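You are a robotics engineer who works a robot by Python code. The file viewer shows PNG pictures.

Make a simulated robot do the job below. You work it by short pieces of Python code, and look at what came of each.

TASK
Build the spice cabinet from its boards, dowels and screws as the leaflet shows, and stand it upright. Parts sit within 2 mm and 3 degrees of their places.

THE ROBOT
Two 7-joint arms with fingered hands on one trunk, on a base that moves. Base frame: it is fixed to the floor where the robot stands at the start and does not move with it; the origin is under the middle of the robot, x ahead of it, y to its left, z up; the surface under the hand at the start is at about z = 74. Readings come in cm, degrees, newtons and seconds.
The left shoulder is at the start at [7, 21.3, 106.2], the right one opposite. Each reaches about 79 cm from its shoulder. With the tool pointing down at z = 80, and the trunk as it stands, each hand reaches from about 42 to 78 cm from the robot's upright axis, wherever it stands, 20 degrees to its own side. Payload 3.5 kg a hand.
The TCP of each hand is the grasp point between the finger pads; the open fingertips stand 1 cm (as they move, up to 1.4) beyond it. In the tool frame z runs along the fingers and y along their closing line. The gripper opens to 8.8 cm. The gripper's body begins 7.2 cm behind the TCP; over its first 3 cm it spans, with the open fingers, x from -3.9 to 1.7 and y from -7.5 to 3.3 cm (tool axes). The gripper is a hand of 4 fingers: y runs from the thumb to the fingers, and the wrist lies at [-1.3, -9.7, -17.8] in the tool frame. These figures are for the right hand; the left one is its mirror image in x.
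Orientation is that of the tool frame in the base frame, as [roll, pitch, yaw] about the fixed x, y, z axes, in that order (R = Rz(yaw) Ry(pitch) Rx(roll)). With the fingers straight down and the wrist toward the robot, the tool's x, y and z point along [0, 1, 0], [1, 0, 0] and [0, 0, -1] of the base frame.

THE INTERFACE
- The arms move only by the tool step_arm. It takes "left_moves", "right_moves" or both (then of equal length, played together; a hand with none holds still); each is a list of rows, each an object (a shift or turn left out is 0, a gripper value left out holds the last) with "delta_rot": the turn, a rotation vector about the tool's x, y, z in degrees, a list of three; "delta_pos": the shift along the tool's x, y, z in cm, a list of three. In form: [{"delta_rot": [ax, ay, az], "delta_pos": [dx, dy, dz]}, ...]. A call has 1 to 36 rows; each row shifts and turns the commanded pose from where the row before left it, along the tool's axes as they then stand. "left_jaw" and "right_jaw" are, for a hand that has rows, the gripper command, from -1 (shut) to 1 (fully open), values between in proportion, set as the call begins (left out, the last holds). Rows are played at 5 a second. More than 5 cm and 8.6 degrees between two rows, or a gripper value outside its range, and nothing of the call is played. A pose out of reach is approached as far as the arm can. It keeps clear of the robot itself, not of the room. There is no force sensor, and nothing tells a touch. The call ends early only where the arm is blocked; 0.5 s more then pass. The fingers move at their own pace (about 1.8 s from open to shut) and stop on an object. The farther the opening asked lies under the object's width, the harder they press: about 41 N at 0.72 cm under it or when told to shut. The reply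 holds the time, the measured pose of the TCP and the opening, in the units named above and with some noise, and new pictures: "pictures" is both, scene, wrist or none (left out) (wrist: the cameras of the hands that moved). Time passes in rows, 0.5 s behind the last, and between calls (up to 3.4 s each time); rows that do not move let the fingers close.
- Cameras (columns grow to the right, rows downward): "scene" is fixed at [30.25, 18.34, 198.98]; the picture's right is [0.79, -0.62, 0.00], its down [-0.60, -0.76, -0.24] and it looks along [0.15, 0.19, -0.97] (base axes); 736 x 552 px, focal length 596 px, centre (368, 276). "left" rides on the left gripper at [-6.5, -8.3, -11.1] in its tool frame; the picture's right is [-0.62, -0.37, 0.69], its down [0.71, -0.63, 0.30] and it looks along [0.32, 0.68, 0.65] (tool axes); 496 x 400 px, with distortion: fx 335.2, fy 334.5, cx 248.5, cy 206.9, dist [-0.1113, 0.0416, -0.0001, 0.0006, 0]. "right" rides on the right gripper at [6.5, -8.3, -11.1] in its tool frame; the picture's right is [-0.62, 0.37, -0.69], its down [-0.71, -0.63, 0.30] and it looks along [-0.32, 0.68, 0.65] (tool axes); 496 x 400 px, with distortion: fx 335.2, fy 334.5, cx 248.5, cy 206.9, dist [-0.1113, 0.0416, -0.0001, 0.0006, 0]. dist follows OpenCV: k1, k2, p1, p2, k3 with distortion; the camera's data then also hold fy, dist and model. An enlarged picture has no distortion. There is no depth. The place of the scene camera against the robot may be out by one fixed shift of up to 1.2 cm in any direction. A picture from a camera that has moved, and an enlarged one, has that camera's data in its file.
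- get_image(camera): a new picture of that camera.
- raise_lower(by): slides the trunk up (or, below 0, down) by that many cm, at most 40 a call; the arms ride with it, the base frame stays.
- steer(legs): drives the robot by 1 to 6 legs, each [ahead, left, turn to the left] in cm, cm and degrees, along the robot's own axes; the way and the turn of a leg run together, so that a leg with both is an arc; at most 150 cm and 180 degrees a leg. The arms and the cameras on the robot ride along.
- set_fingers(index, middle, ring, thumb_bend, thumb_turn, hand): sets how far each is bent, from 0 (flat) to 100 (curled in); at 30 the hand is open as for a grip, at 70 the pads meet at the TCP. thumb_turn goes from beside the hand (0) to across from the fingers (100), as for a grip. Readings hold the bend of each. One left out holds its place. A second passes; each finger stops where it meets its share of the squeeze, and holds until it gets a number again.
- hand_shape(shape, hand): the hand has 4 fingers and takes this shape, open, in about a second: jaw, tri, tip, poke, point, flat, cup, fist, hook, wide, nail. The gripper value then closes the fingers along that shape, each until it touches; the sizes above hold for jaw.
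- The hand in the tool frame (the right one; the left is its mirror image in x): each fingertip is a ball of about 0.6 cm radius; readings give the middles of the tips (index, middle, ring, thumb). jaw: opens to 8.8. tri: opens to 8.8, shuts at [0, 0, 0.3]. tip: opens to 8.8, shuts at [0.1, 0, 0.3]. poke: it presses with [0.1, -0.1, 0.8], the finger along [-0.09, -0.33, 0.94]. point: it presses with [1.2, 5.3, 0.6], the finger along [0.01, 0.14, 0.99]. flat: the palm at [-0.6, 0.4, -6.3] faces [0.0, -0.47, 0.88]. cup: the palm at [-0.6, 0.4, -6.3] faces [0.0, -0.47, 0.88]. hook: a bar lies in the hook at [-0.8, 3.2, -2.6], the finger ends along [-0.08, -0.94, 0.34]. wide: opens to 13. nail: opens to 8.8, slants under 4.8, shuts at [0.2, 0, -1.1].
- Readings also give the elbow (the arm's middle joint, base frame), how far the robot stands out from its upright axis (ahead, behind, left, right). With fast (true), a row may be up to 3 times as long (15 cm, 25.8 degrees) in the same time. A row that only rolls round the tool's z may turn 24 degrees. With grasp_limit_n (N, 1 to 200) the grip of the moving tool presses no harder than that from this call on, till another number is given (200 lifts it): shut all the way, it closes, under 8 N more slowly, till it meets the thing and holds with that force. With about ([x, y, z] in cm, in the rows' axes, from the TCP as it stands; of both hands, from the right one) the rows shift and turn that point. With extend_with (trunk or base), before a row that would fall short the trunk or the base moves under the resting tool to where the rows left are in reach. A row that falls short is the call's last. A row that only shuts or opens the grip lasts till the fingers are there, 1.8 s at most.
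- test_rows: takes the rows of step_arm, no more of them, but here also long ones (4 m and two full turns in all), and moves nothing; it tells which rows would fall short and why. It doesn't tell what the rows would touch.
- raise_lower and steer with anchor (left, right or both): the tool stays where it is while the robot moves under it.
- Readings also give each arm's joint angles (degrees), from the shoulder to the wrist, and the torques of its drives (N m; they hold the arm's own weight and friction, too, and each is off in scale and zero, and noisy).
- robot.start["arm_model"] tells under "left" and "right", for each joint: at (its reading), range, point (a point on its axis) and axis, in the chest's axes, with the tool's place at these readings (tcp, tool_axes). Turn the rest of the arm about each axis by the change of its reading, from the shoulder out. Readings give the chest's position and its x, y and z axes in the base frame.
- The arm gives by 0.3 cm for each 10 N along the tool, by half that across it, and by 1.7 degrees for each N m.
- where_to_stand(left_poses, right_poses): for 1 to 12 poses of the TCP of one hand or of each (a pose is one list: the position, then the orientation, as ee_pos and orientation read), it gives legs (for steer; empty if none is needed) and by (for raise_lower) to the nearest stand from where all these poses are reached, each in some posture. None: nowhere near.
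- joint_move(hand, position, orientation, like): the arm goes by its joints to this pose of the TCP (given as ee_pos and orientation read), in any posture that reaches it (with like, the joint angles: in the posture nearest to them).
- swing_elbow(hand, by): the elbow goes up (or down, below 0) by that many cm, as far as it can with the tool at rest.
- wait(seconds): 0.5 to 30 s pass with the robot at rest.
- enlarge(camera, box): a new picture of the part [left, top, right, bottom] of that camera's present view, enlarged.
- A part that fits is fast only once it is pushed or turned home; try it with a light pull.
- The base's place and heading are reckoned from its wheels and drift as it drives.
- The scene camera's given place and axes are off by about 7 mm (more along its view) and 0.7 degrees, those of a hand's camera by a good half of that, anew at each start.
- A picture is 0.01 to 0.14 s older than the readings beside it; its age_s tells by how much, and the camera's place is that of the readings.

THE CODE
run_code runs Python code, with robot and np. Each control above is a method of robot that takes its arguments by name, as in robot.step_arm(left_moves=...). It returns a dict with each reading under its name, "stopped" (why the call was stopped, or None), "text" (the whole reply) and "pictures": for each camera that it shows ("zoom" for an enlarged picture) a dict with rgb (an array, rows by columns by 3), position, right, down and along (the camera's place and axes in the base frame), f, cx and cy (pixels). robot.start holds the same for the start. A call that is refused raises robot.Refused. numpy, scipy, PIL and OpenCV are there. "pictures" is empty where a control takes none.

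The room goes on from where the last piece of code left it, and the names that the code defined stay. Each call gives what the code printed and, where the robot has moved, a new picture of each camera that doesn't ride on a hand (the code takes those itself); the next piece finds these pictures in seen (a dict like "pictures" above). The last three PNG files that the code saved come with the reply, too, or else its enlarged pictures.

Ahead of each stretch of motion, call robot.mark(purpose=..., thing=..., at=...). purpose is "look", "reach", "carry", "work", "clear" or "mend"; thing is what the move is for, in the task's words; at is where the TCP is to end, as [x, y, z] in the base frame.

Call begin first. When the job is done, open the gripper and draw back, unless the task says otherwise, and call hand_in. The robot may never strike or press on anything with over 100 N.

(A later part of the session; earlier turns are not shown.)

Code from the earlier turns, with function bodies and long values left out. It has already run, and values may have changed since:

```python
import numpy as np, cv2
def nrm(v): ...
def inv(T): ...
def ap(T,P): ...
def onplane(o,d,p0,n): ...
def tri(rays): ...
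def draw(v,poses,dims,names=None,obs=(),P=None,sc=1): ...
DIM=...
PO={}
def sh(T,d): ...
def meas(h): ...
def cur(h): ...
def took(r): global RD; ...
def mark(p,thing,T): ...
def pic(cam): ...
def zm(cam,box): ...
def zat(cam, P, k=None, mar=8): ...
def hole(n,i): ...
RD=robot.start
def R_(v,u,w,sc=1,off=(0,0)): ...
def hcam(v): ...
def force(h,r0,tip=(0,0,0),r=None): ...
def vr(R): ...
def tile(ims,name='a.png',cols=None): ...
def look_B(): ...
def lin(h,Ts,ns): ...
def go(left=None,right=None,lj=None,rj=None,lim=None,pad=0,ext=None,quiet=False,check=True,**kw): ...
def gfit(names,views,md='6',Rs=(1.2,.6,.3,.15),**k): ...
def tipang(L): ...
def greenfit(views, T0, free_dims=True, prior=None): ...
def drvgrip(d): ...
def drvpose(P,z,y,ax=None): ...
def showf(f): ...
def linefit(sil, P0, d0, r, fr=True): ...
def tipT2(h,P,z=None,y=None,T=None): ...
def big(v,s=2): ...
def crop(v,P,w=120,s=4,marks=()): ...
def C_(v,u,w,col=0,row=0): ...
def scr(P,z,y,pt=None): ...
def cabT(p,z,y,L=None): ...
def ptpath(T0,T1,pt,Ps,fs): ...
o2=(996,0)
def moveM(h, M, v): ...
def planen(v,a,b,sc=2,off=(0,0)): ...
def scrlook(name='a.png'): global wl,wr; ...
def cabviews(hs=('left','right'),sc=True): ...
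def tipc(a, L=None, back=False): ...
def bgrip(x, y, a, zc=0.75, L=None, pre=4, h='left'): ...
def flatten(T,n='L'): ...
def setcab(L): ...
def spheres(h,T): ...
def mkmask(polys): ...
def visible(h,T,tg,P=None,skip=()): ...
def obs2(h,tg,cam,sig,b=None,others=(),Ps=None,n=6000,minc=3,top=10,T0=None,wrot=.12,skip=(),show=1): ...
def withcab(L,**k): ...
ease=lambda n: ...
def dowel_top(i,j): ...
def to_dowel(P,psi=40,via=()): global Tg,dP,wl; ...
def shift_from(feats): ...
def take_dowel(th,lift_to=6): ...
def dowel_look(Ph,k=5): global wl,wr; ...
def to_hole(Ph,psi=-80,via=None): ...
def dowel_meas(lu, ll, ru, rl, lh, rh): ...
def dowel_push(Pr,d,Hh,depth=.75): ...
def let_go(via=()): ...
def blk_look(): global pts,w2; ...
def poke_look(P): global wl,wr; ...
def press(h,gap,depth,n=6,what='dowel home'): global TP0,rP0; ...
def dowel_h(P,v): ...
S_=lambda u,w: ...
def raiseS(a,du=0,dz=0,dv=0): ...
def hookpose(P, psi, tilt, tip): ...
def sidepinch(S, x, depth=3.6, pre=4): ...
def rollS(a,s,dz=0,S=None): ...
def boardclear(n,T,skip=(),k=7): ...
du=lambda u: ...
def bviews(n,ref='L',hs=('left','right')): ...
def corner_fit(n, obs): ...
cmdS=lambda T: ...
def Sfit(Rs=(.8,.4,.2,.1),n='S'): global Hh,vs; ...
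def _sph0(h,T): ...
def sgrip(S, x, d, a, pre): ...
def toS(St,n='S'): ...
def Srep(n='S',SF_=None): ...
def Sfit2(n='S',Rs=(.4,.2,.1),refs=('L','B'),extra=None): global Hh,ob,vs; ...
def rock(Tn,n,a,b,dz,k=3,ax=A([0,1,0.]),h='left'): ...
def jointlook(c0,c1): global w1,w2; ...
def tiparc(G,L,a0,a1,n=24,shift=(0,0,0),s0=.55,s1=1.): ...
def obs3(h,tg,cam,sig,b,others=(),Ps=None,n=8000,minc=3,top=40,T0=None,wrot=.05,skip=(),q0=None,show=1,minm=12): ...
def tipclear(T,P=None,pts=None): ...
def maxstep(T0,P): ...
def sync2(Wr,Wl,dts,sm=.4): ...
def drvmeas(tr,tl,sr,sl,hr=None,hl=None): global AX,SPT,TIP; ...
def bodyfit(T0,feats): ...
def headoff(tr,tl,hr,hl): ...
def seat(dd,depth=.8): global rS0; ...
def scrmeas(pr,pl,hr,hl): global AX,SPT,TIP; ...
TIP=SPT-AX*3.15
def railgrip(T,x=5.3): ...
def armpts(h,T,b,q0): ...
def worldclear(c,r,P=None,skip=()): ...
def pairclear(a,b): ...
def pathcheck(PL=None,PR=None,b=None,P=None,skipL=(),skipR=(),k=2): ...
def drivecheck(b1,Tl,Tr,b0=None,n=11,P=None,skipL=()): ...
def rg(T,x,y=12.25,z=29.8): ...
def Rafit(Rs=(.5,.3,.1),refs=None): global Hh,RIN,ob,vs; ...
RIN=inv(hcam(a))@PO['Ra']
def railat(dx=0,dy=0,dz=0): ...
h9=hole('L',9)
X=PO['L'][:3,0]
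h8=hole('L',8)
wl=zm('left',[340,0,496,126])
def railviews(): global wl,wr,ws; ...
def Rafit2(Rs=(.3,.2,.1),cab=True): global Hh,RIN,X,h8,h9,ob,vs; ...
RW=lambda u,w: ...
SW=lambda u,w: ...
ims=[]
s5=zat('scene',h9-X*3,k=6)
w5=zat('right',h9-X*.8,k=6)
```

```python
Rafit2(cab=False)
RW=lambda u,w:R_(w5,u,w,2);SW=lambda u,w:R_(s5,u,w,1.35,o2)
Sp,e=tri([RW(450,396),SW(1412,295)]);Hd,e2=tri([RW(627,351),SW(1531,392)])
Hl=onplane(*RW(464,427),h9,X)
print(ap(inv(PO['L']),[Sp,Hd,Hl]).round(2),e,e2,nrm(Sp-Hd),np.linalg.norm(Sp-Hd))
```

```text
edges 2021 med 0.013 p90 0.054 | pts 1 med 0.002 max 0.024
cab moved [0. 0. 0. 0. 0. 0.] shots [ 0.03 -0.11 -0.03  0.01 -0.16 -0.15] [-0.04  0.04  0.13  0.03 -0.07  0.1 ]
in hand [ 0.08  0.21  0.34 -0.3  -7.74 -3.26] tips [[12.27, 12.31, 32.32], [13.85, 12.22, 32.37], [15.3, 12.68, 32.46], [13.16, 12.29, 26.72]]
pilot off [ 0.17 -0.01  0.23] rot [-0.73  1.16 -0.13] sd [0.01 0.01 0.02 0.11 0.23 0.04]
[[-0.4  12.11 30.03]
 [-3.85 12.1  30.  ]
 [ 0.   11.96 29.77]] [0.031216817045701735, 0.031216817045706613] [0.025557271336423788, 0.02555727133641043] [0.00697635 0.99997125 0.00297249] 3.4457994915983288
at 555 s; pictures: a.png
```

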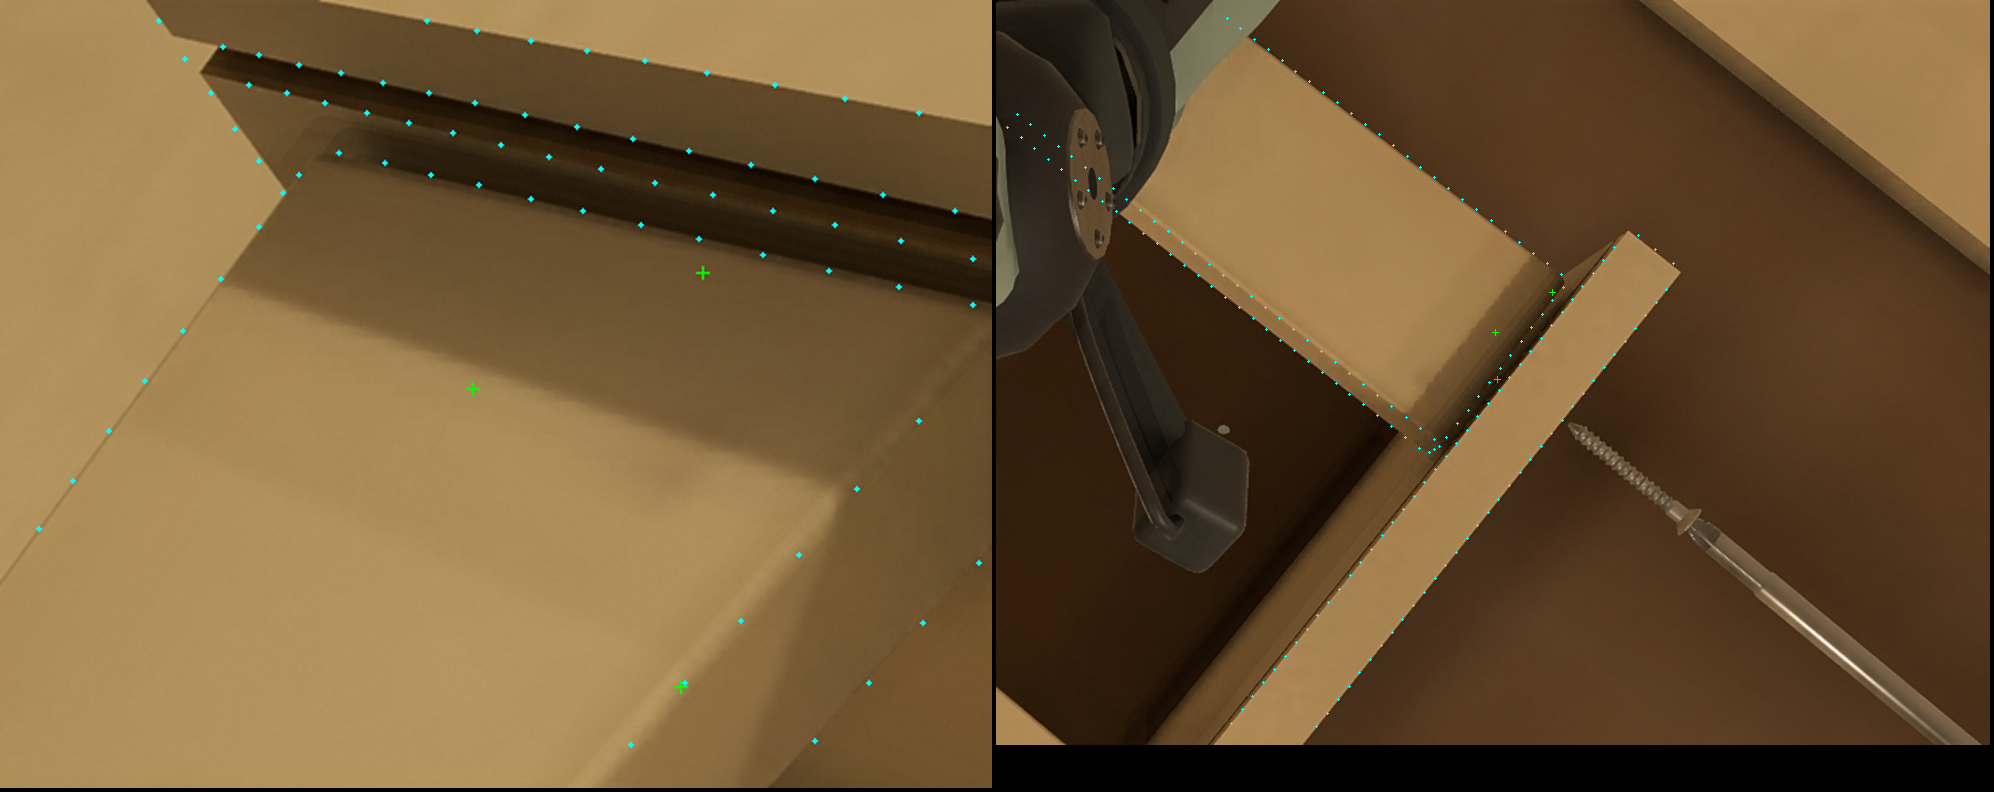

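```python
Tr1=sh(cur('right'),(Hl-X*.3)-Sp);Tr2=sh(Tr1,X*1.2)
Tl1=toS(railat(.12,-.02,0),'Ra');rR0=RD
mark('work','screw into the rail',sh(Tr1,X*3.8))
go(right=lin('right',[Tr1,Tr1,Tr2],[2,1,4]),left=lin('left',[Tl1],[3]))
print(force('right',rR0,TIP))
Rafit2(Rs=(.4,.3,.2,.1))
w5=zat('right',h9-X*.8,k=6);s5=zat('scene',h9-X*1,k=6)
tile([big(w5),crop(s5,h9,w=160,s=3)],'b.png')
```

```text
left t 557 p [66.83 13.43 86.64] dp [0.73 0.36 0.15] dr [ 0.   -0.   -0.52] open 3.8 q [157, 66, 6, 116, 38, 15, -51] elb [ 36.  26. 120.]
right t 557 p [ 67.24 -18.57  85.96] dp [ 0.36  0.25 -0.13] dr [-0.18  0.13  0.08] open 2.59 q [78, 28, 82, 89, 20, -9, 35] elb [ 42. -57. 104.]
[-0.1  0.6  0.1]
edges 1998 med 0.014 p90 0.054 | pts 1 med 0.005 max 0.017
cab moved [ 0.    0.   -0.01 -0.   -0.01 -0.  ] shots [ 0.12  0.04 -0.01  0.01 -0.14 -0.15] [-0.03  0.07  0.1  -0.03 -0.06  0.07]
in hand [ 0.13  0.15  0.31 -0.26 -7.48 -2.01] tips [[12.22, 12.13, 32.4], [13.88, 12.28, 32.4], [15.16, 12.64, 32.4], [13.04, 12.25, 26.78]]
pilot off [ 0.22 -0.09 -0.33] rot [-0.19 -1.27  0.39] sd [0.01 0.01 0.02 0.1  0.25 0.04]
at 557 s; pictures: scene, a.png, b.png
```

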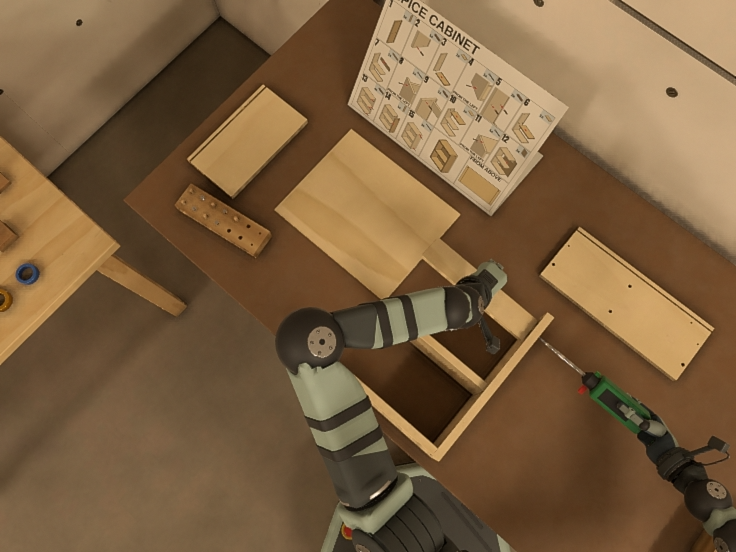

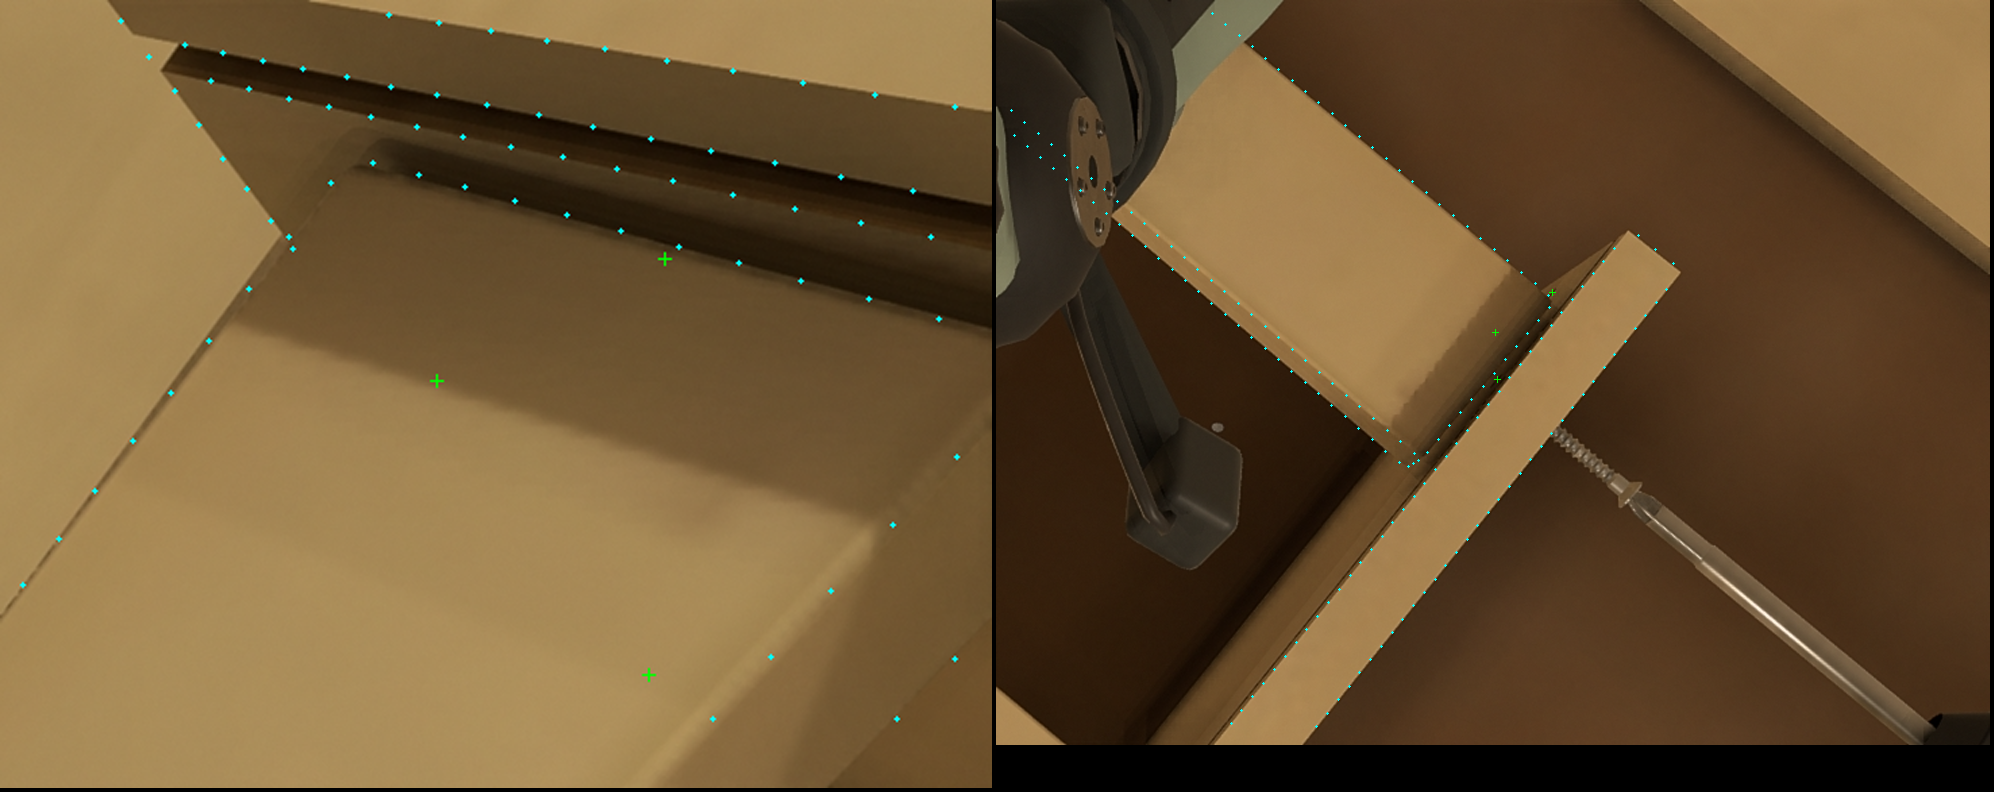

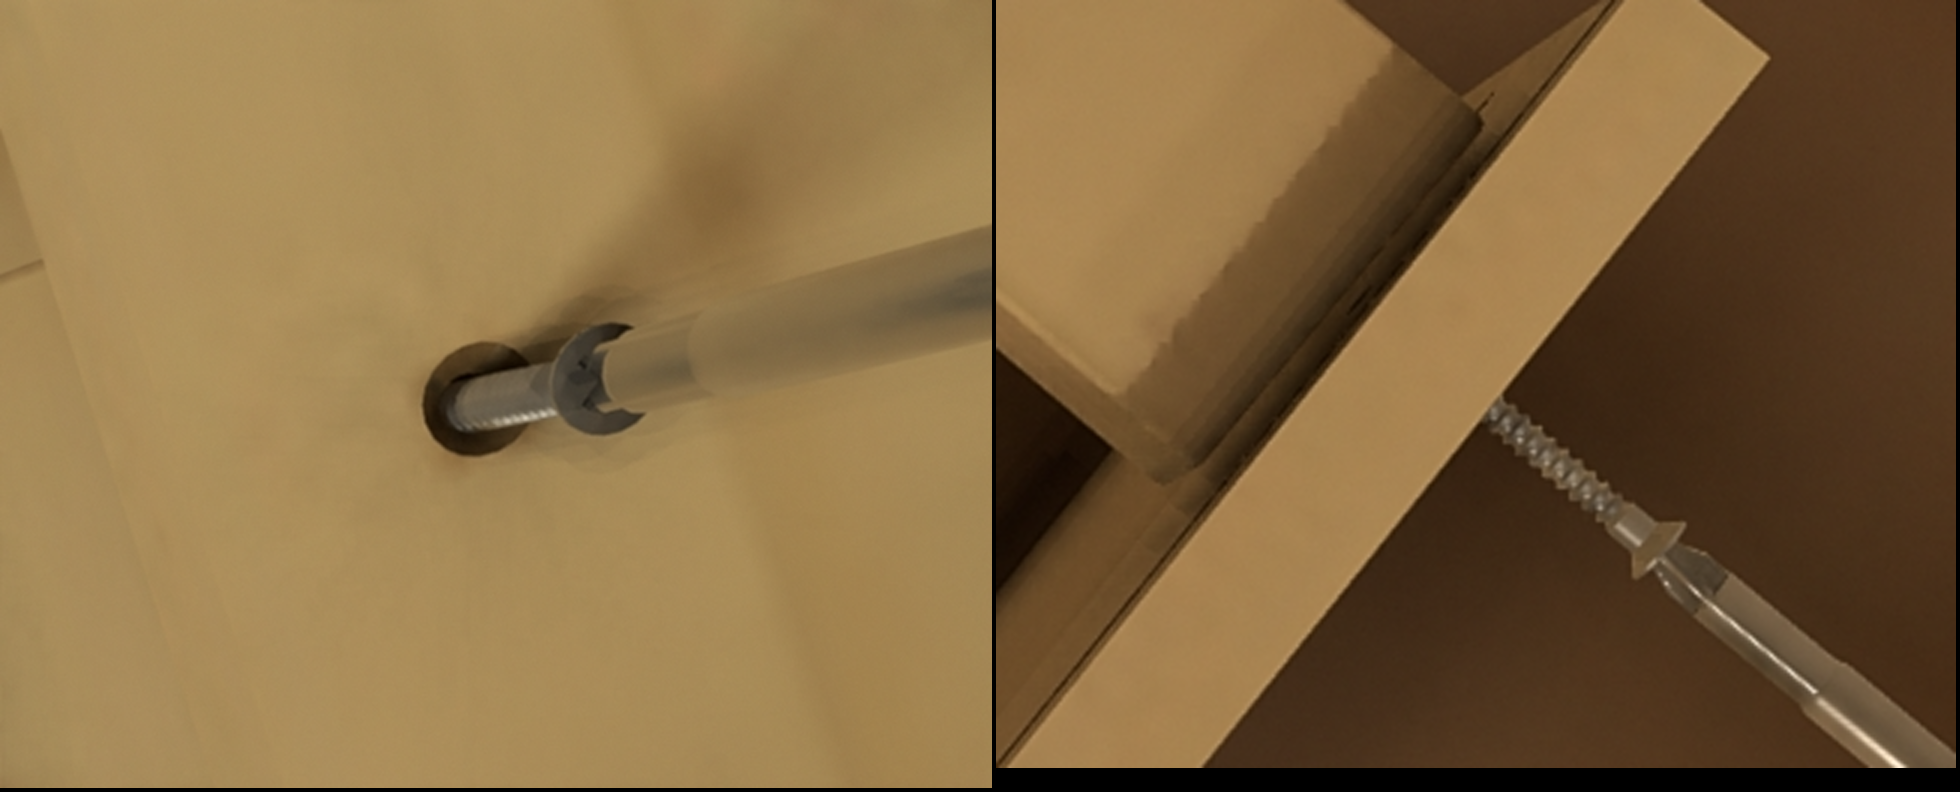

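```python
import io,contextlib
def quick(Rs=(.5,.3,.15,.1)):
    with contextlib.redirect_stdout(io.StringIO()): Rafit2(Rs=Rs,cab=False)
    d=inv(PO['L'])@PO['Ra'];o=ap(d,[1.5,11.95,29.8])-[1.5,11.95,29.8]
    print(RD['time_s'],'off',o.round(2),'rot',vr(d[:3,:3]).round(1),'thumb',RD['left_fingertips'][3],RD['left_bend'],'ring Y %.2f'%ap(inv(RIN),RD['left_fingertips'][2])[1]);return o
for i in range(8):
    took(robot.wait(seconds=.6));quick()
```

```text
557.6 off [ 0.21 -0.12 -0.31] rot [-0.7 -1.2  0.4] thumb [-0.04, -2.87, 0.31] [50.0, 51.0, 51.0, 55.0, 100.0] ring Y 12.65
558.2 off [ 0.21 -0.09 -0.32] rot [-0.6 -1.3  0.3] thumb [-0.04, -2.87, 0.31] [50.0, 51.0, 51.0, 55.0, 100.0] ring Y 12.65
558.8 off [ 0.21 -0.11 -0.31] rot [-0.6 -1.2  0.4] thumb [-0.04, -2.87, 0.31] [50.0, 51.0, 51.0, 55.0, 100.0] ring Y 12.65
559.4 off [ 0.22 -0.24 -0.13] rot [-0.6 -0.5  0.9] thumb [-0.04, -2.87, 0.31] [50.0, 50.0, 51.0, 55.0, 100.0] ring Y 12.65
560.0 off [ 0.22 -0.23 -0.13] rot [-0.5 -0.5  0.9] thumb [-0.04, -2.87, 0.31] [50.0, 50.0, 51.0, 55.0, 100.0] ring Y 12.66
560.7 off [ 0.22 -0.24 -0.13] rot [-0.6 -0.4  0.9] thumb [-0.04, -2.87, 0.31] [50.0, 50.0, 51.0, 55.0, 100.0] ring Y 12.65
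561.3 off [ 0.22 -0.24 -0.13] rot [-0.5 -0.4  0.9] thumb [-0.04, -2.87, 0.31] [50.0, 50.0, 51.0, 55.0, 100.0] ring Y 12.66
561.9 off [ 0.22 -0.24 -0.13] rot [-0.5 -0.4  0.9] thumb [-0.04, -2.87, 0.31] [50.0, 50.0, 51.0, 55.0, 100.0] ring Y 12.65
at 562 s; pictures: scene, a.png
```

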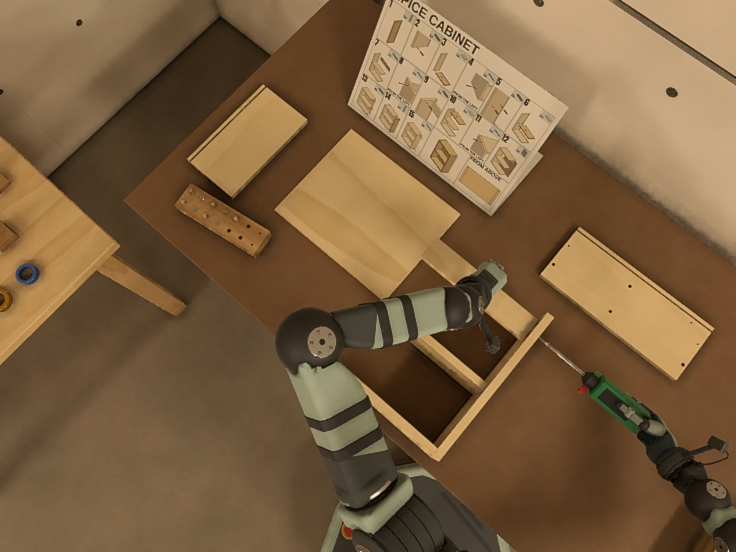

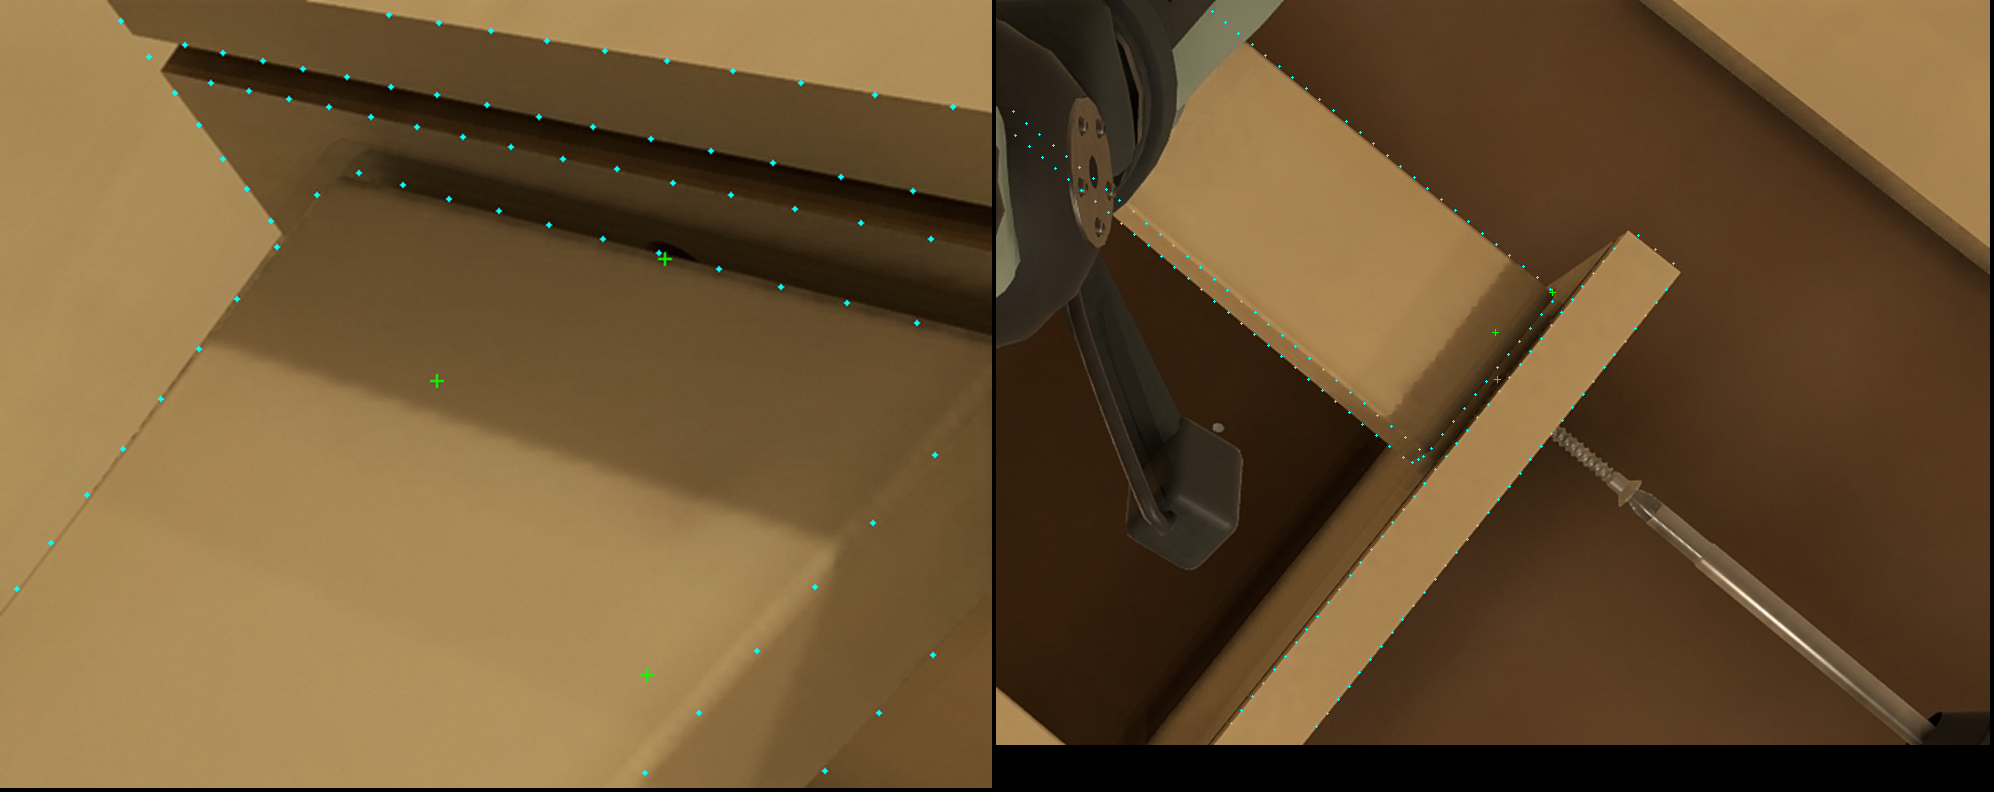

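```python
took(robot.wait(seconds=.7));o=quick()
Tl1=sh(cur('left'),-PO['L'][:3,:3]@(o-[.06,-.02,0]))
go(left=lin('left',[Tl1],[1]),quiet=True);o=quick()
```

```text
562.6 off [ 0.22 -0.24 -0.13] rot [-0.5 -0.4  0.9] thumb [-0.04, -2.87, 0.31] [50.0, 50.0, 51.0, 55.0, 100.0] ring Y 12.65
563.0 off [-0.01 -0.    0.05] rot [-0.2 -0.5  0.9] thumb [-0.04, -2.87, 0.31] [50.0, 50.0, 51.0, 55.0, 100.0] ring Y 12.65
at 563 s; pictures: scene, a.png
```

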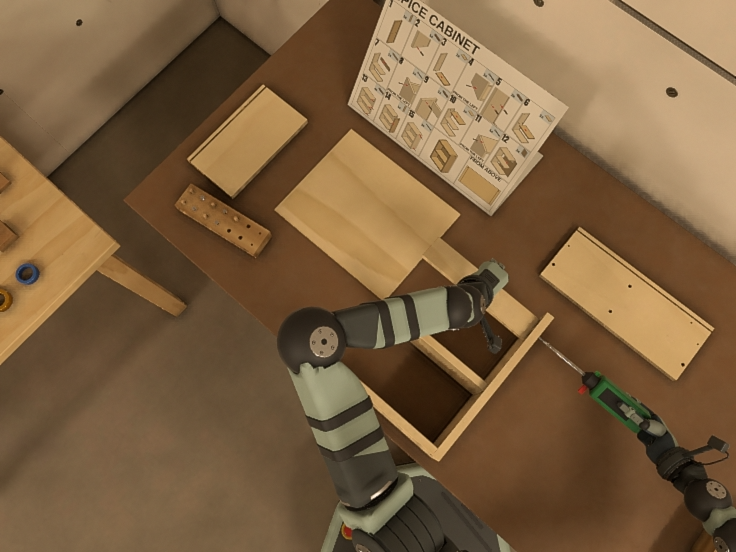

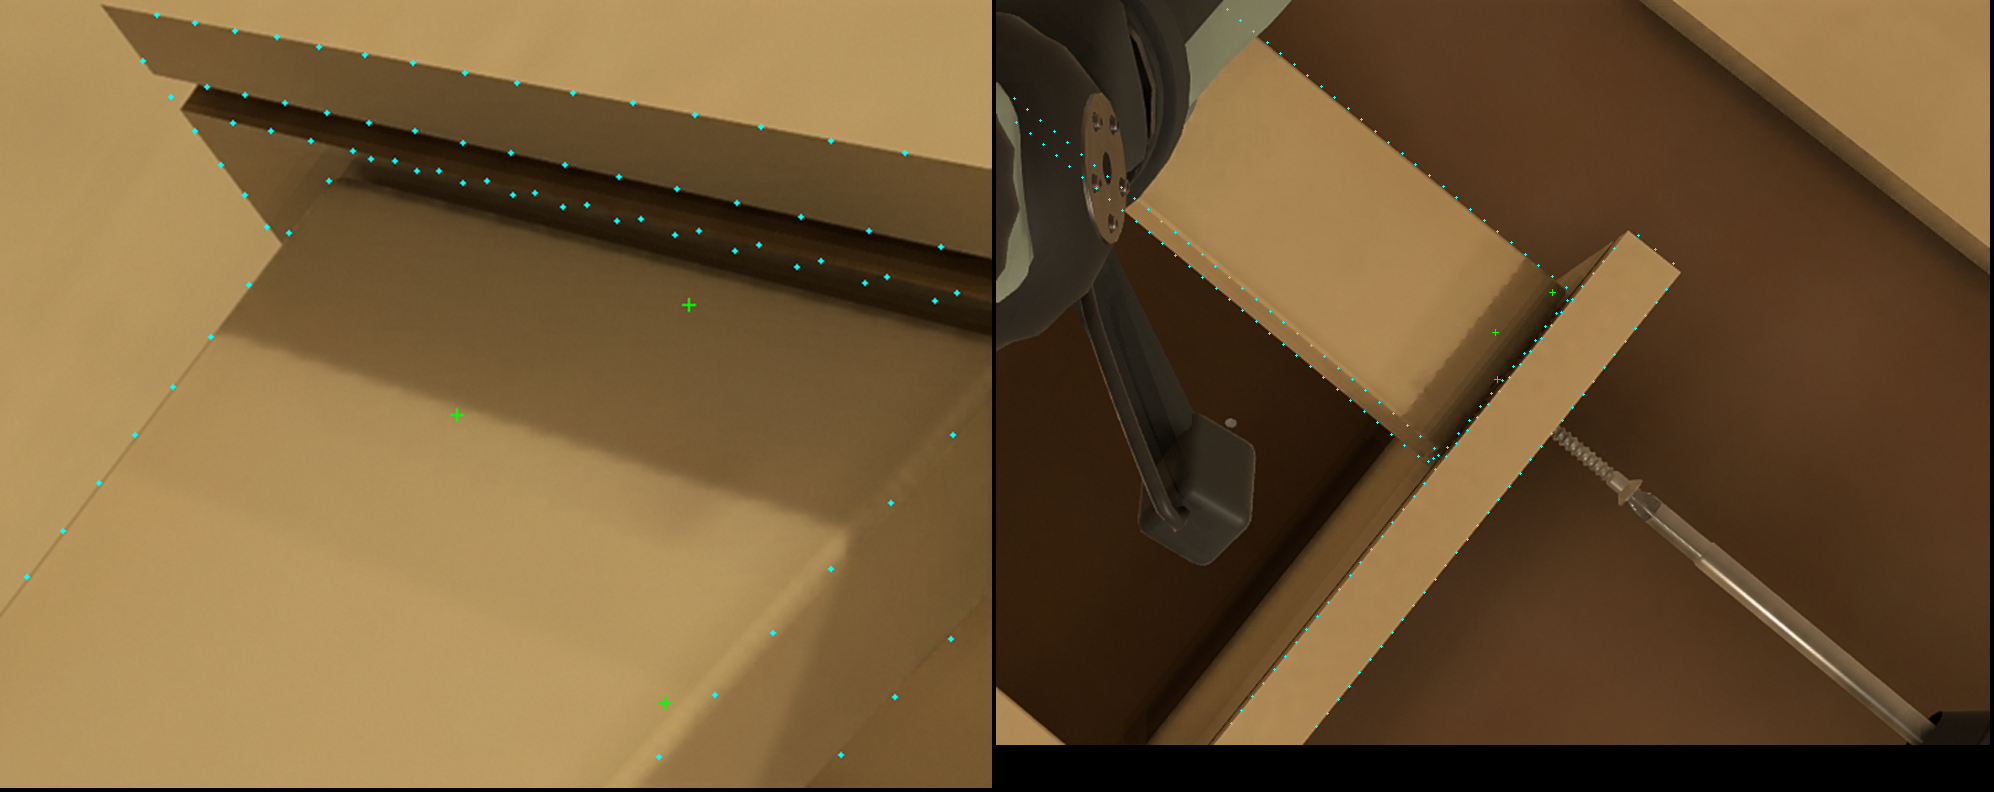

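```python
rR0=RD;rL0=RD;Tc0=cur('right');Tm0=meas('right');TL0=cur('left');TLm0=meas('left')
def scrlook2():
    global w5,s5,wl
    print('F right',force('right',rR0,TIP),'left',force('left',rL0),'adv %.2f cmd %.2f'%((meas('right')[:3,3]-Tm0[:3,3])@X,(cur('right')[:3,3]-Tc0[:3,3])@X),'left moved',(meas('left')[:3,3]-TLm0[:3,3]).round(2),RD['left_fingertips'])
    w5=zat('right',h9-X*.8,k=6);s5=zat('scene',h9-X*1,k=6);wl=zm('left',[340,0,496,126])
    tile([w5,crop(s5,h9,w=160,s=3,marks=[h9-X*k for k in(0,1,2)]),wl],'b.png')
go(right=lin('right',[sh(Tc0,X*1.3)],[5]),pad=1)
scrlook2()
```

```text
right t 564 p [ 67.38 -17.65  86.  ] dp [ 0.5  -0.13 -0.09] dr [-0.17  0.33 -0.12] open 2.57 q [78, 27, 82, 88, 20, -8, 36] elb [ 43. -56. 103.]
F right [-0.6  5.8  0.2] left [-0.4 -5.1  0.2] adv 0.93 cmd 1.30 left moved [-0.11  0.2   0.03] [[-0.37, 2.82, 0.17], [0.84, 2.82, 0.34], [2.29, 2.67, 0.0], [0.16, -2.91, 0.29]]
at 564 s; pictures: scene, b.png
```

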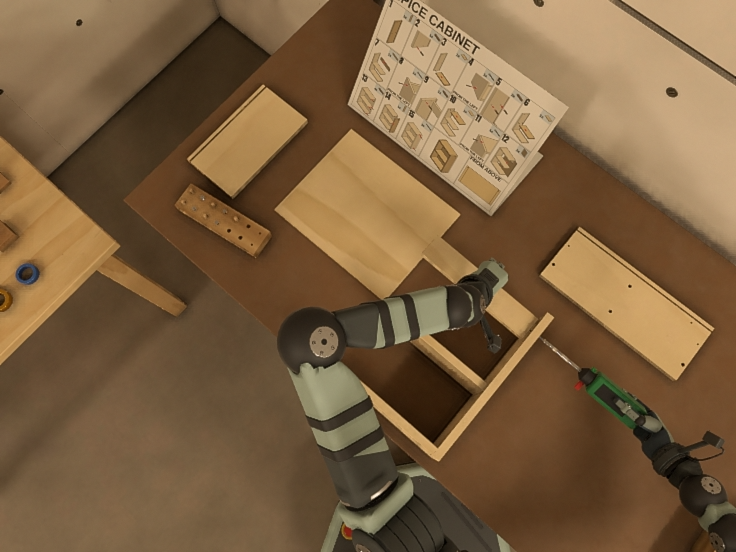

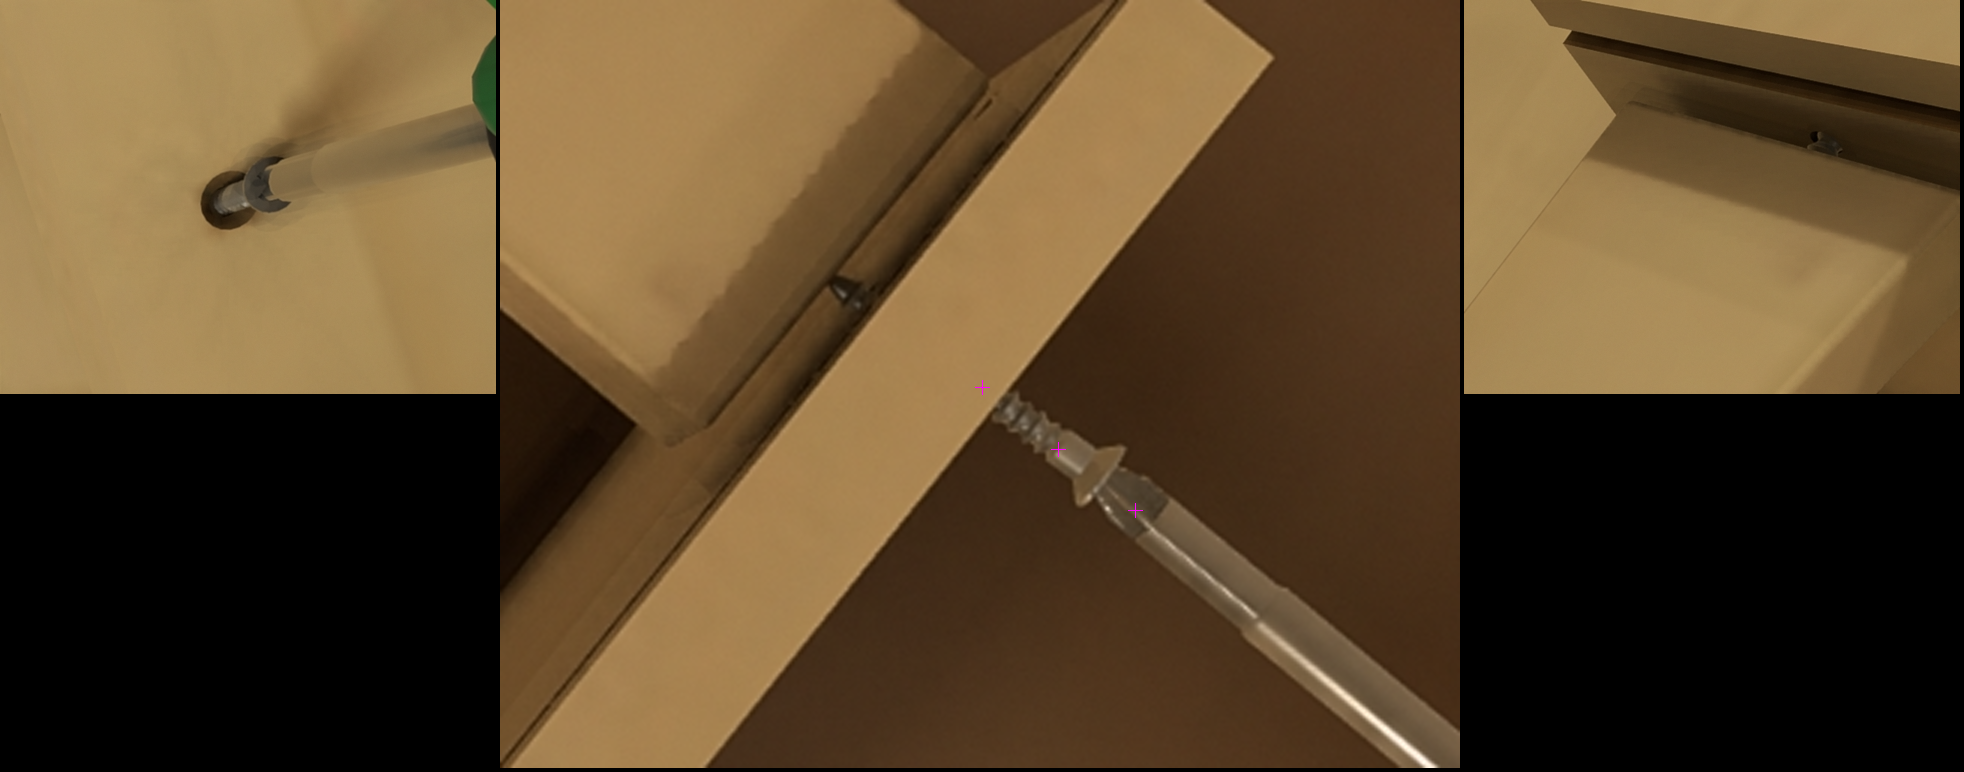

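```python
o=quick()
s5=zat('scene',h8,k=6);wl2=zat('left',h8+X*.3,k=6)
pil=hole('Ra',0)
tile([crop(s5,h8,w=60,s=8,marks=[pil,h8,h9]),big(draw(wl2,PO,DIM,[],P=[pil,h8]))],'b.png')
```

```text
564.3 off [-28.16  -0.2   -0.39] rot [-1.6 -0.4  0.2] thumb [0.16, -2.91, 0.29] [50.0, 50.0, 51.0, 57.0, 100.0] ring Y 12.75
at 564 s; pictures: a.png, b.png
```

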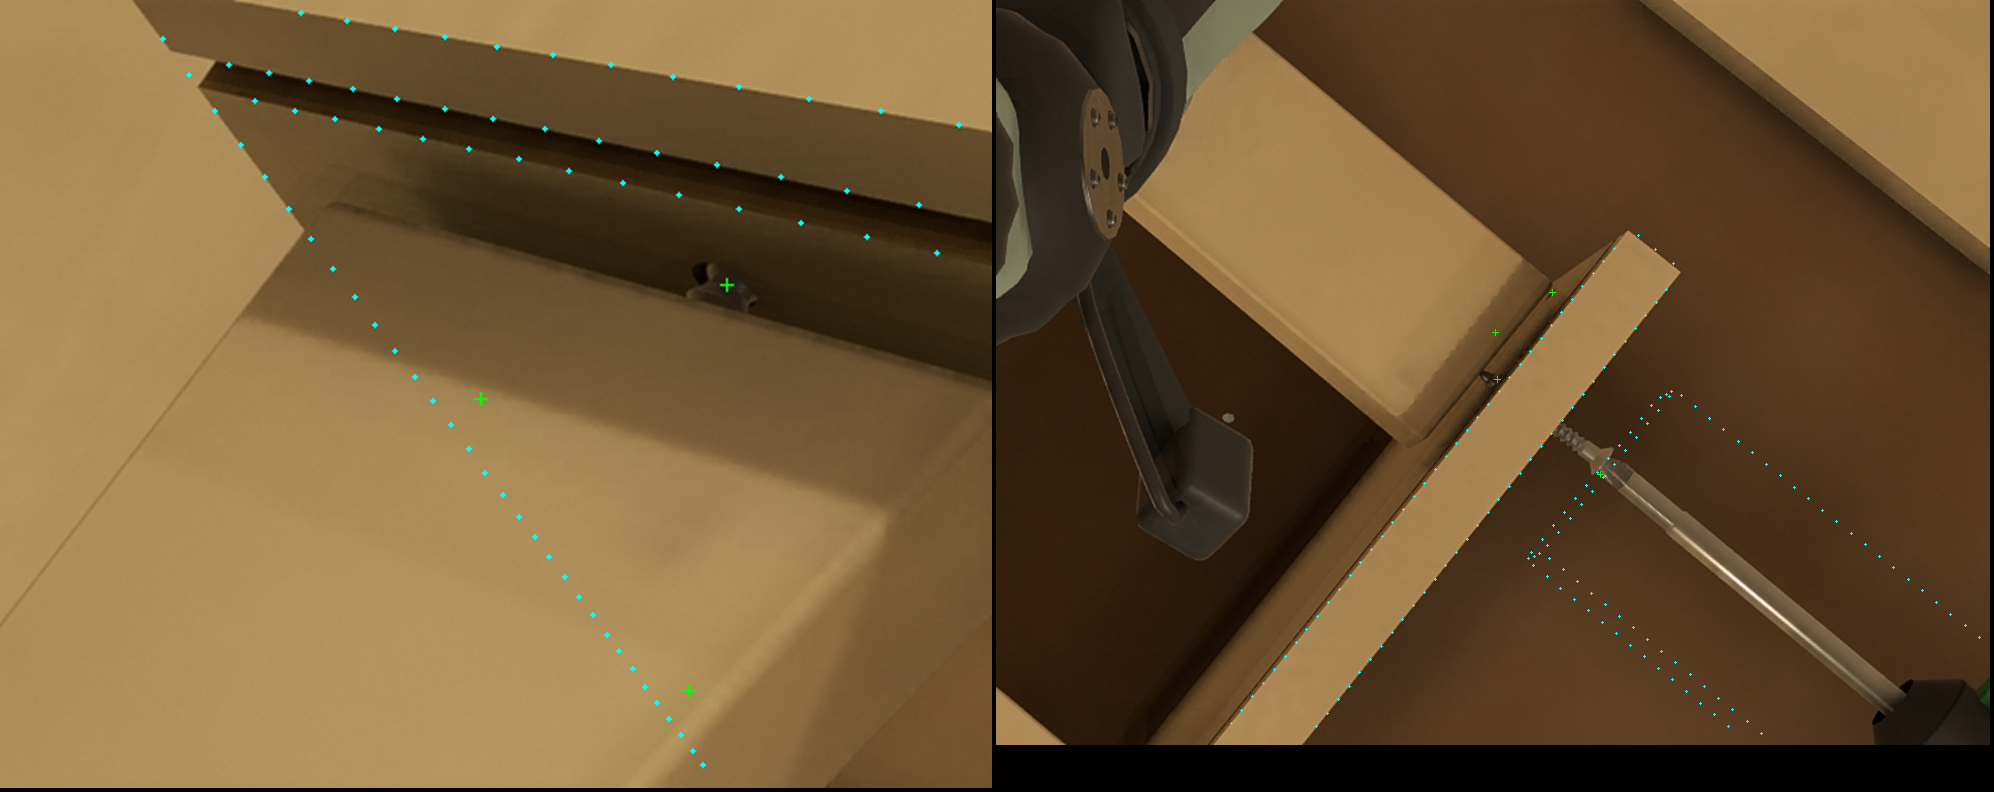

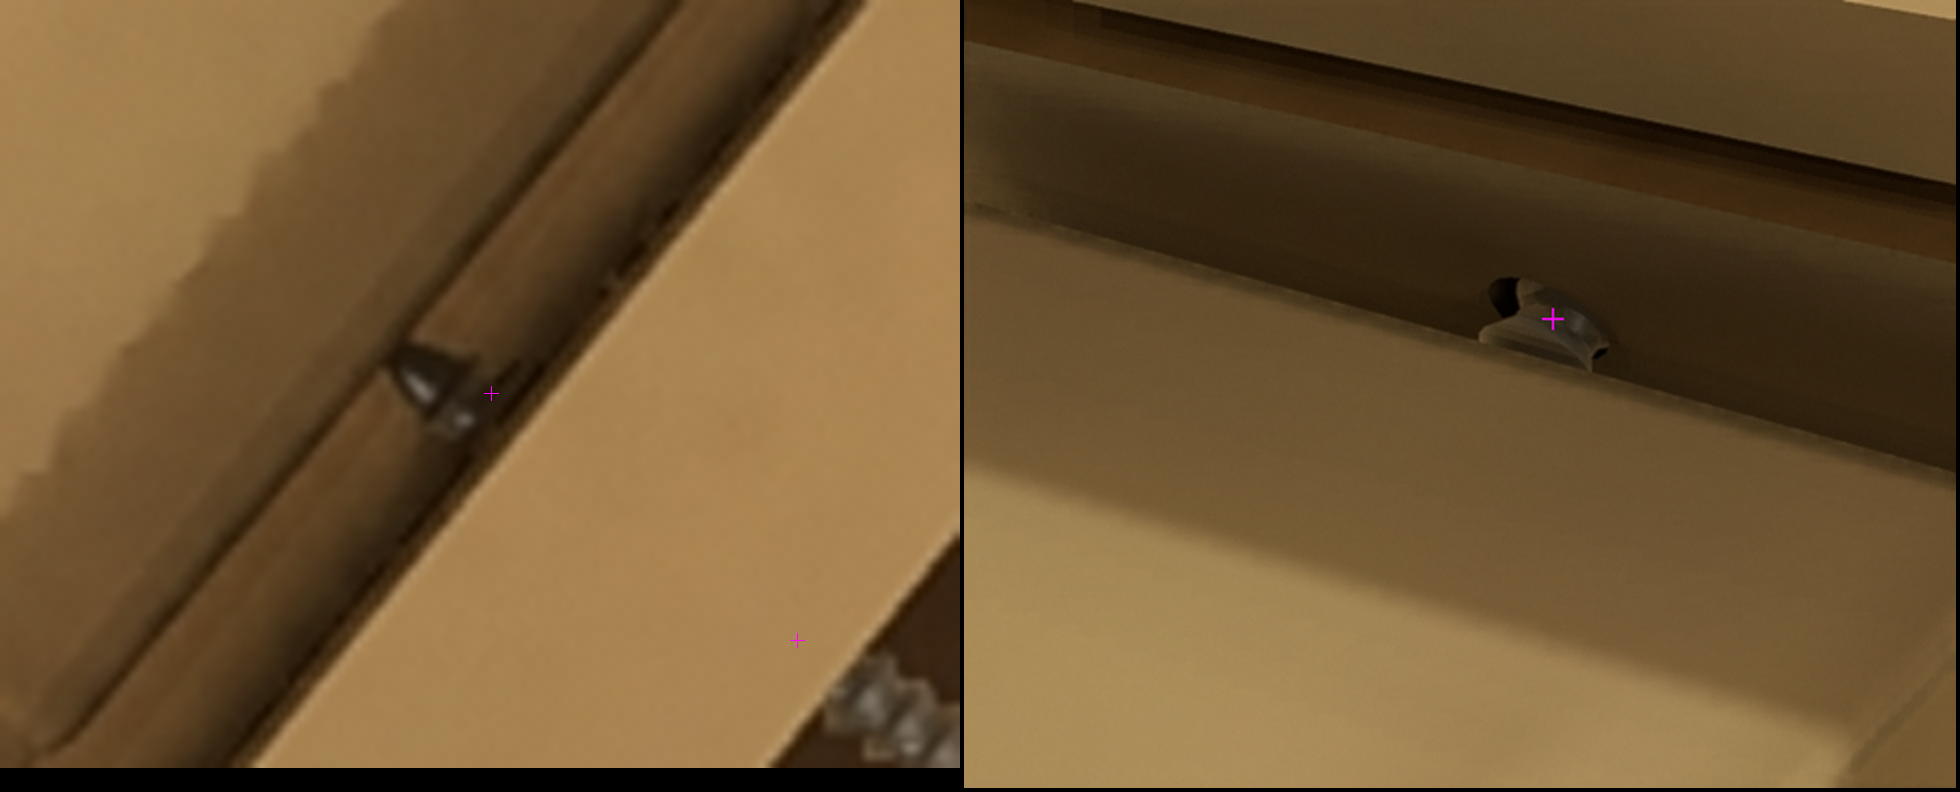

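```python
RIN=inv(hcam(pic('left')))@railat(.45,0,0)
o=quick(Rs=(.2,.15,.1))
pil=hole('Ra',0)
Pp=onplane(*C_(s5,392,350),[0,0,h8[2]],[0,0,1]);print(ap(inv(PO['L']),[Pp,pil]).round(2))
print(ap(inv(PO['L']),onplane(*R_(wl2,1535-964,345,2),h8+X*.13,X)).round(2))
```

```text
564.3 off [ 0.45  0.   -0.  ] rot [ 0.2 -0.8  0.9] thumb [0.16, -2.91, 0.29] [50.0, 50.0, 51.0, 57.0, 100.0] ring Y 12.61
[[ 1.9  11.95 29.68]
 [ 1.95 11.95 29.8 ]]
[ 1.63 12.04 29.63]
at 564 s; pictures: a.png
```

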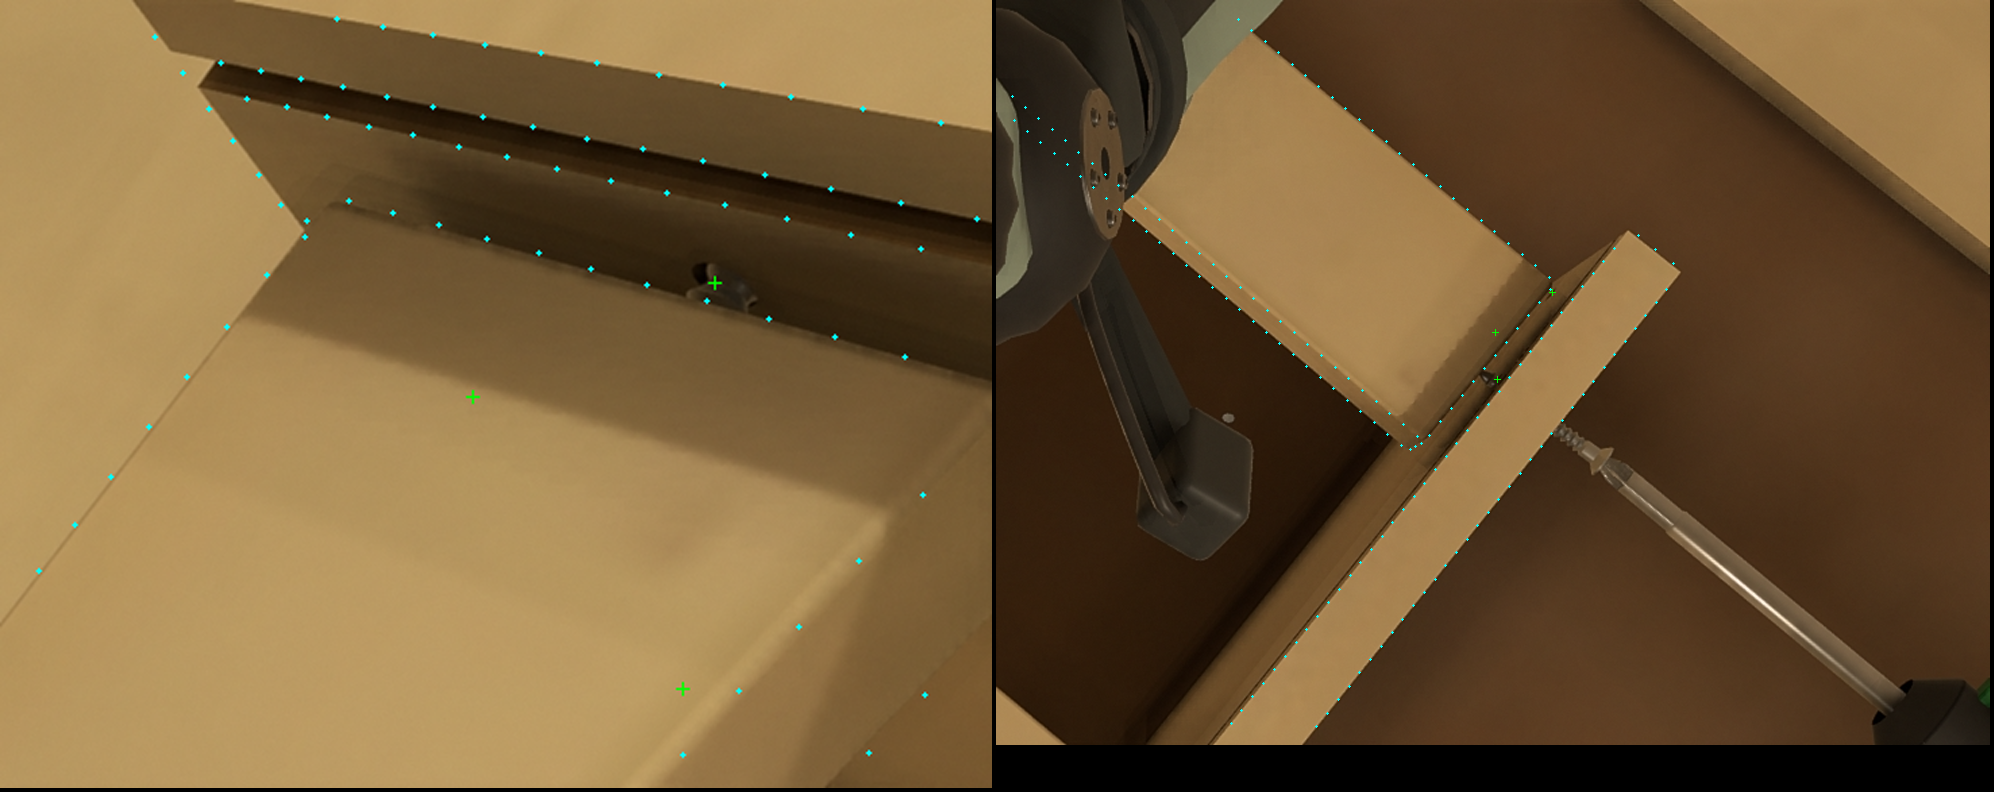

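```python
go(right=lin('right',[sh(Tc0,X*1.95+[-.06,0,0])],[4]),left=lin('left',[sh(TL0,-X*.8)],[4]),pad=5)
scrlook2()
```

```text
left t 566 p [67.01 12.84 86.63] dp [ 0.78  0.73 -0.09] dr [ 0.61  0.17 -0.21] open 3.8 q [155, 64, 8, 117, 38, 16, -49] elb [ 37.  26. 121.]
right t 566 p [ 67.28 -17.15  85.96] dp [ 0.47 -0.29 -0.13] dr [-0.35  0.33 -0.13] open 2.63 q [78, 26, 82, 88, 20, -7, 36] elb [ 43. -56. 104.]
F right [-0.4 11.2  0.3] left [ -0.  -10.8  -0.3] adv 1.43 cmd 1.95 left moved [-0.01 -0.37 -0.02] [[-0.37, 2.82, 0.17], [0.97, 2.67, 0.23], [2.35, 2.81, 0.15], [0.16, -2.91, 0.29]]
at 567 s; pictures: scene, b.png
```

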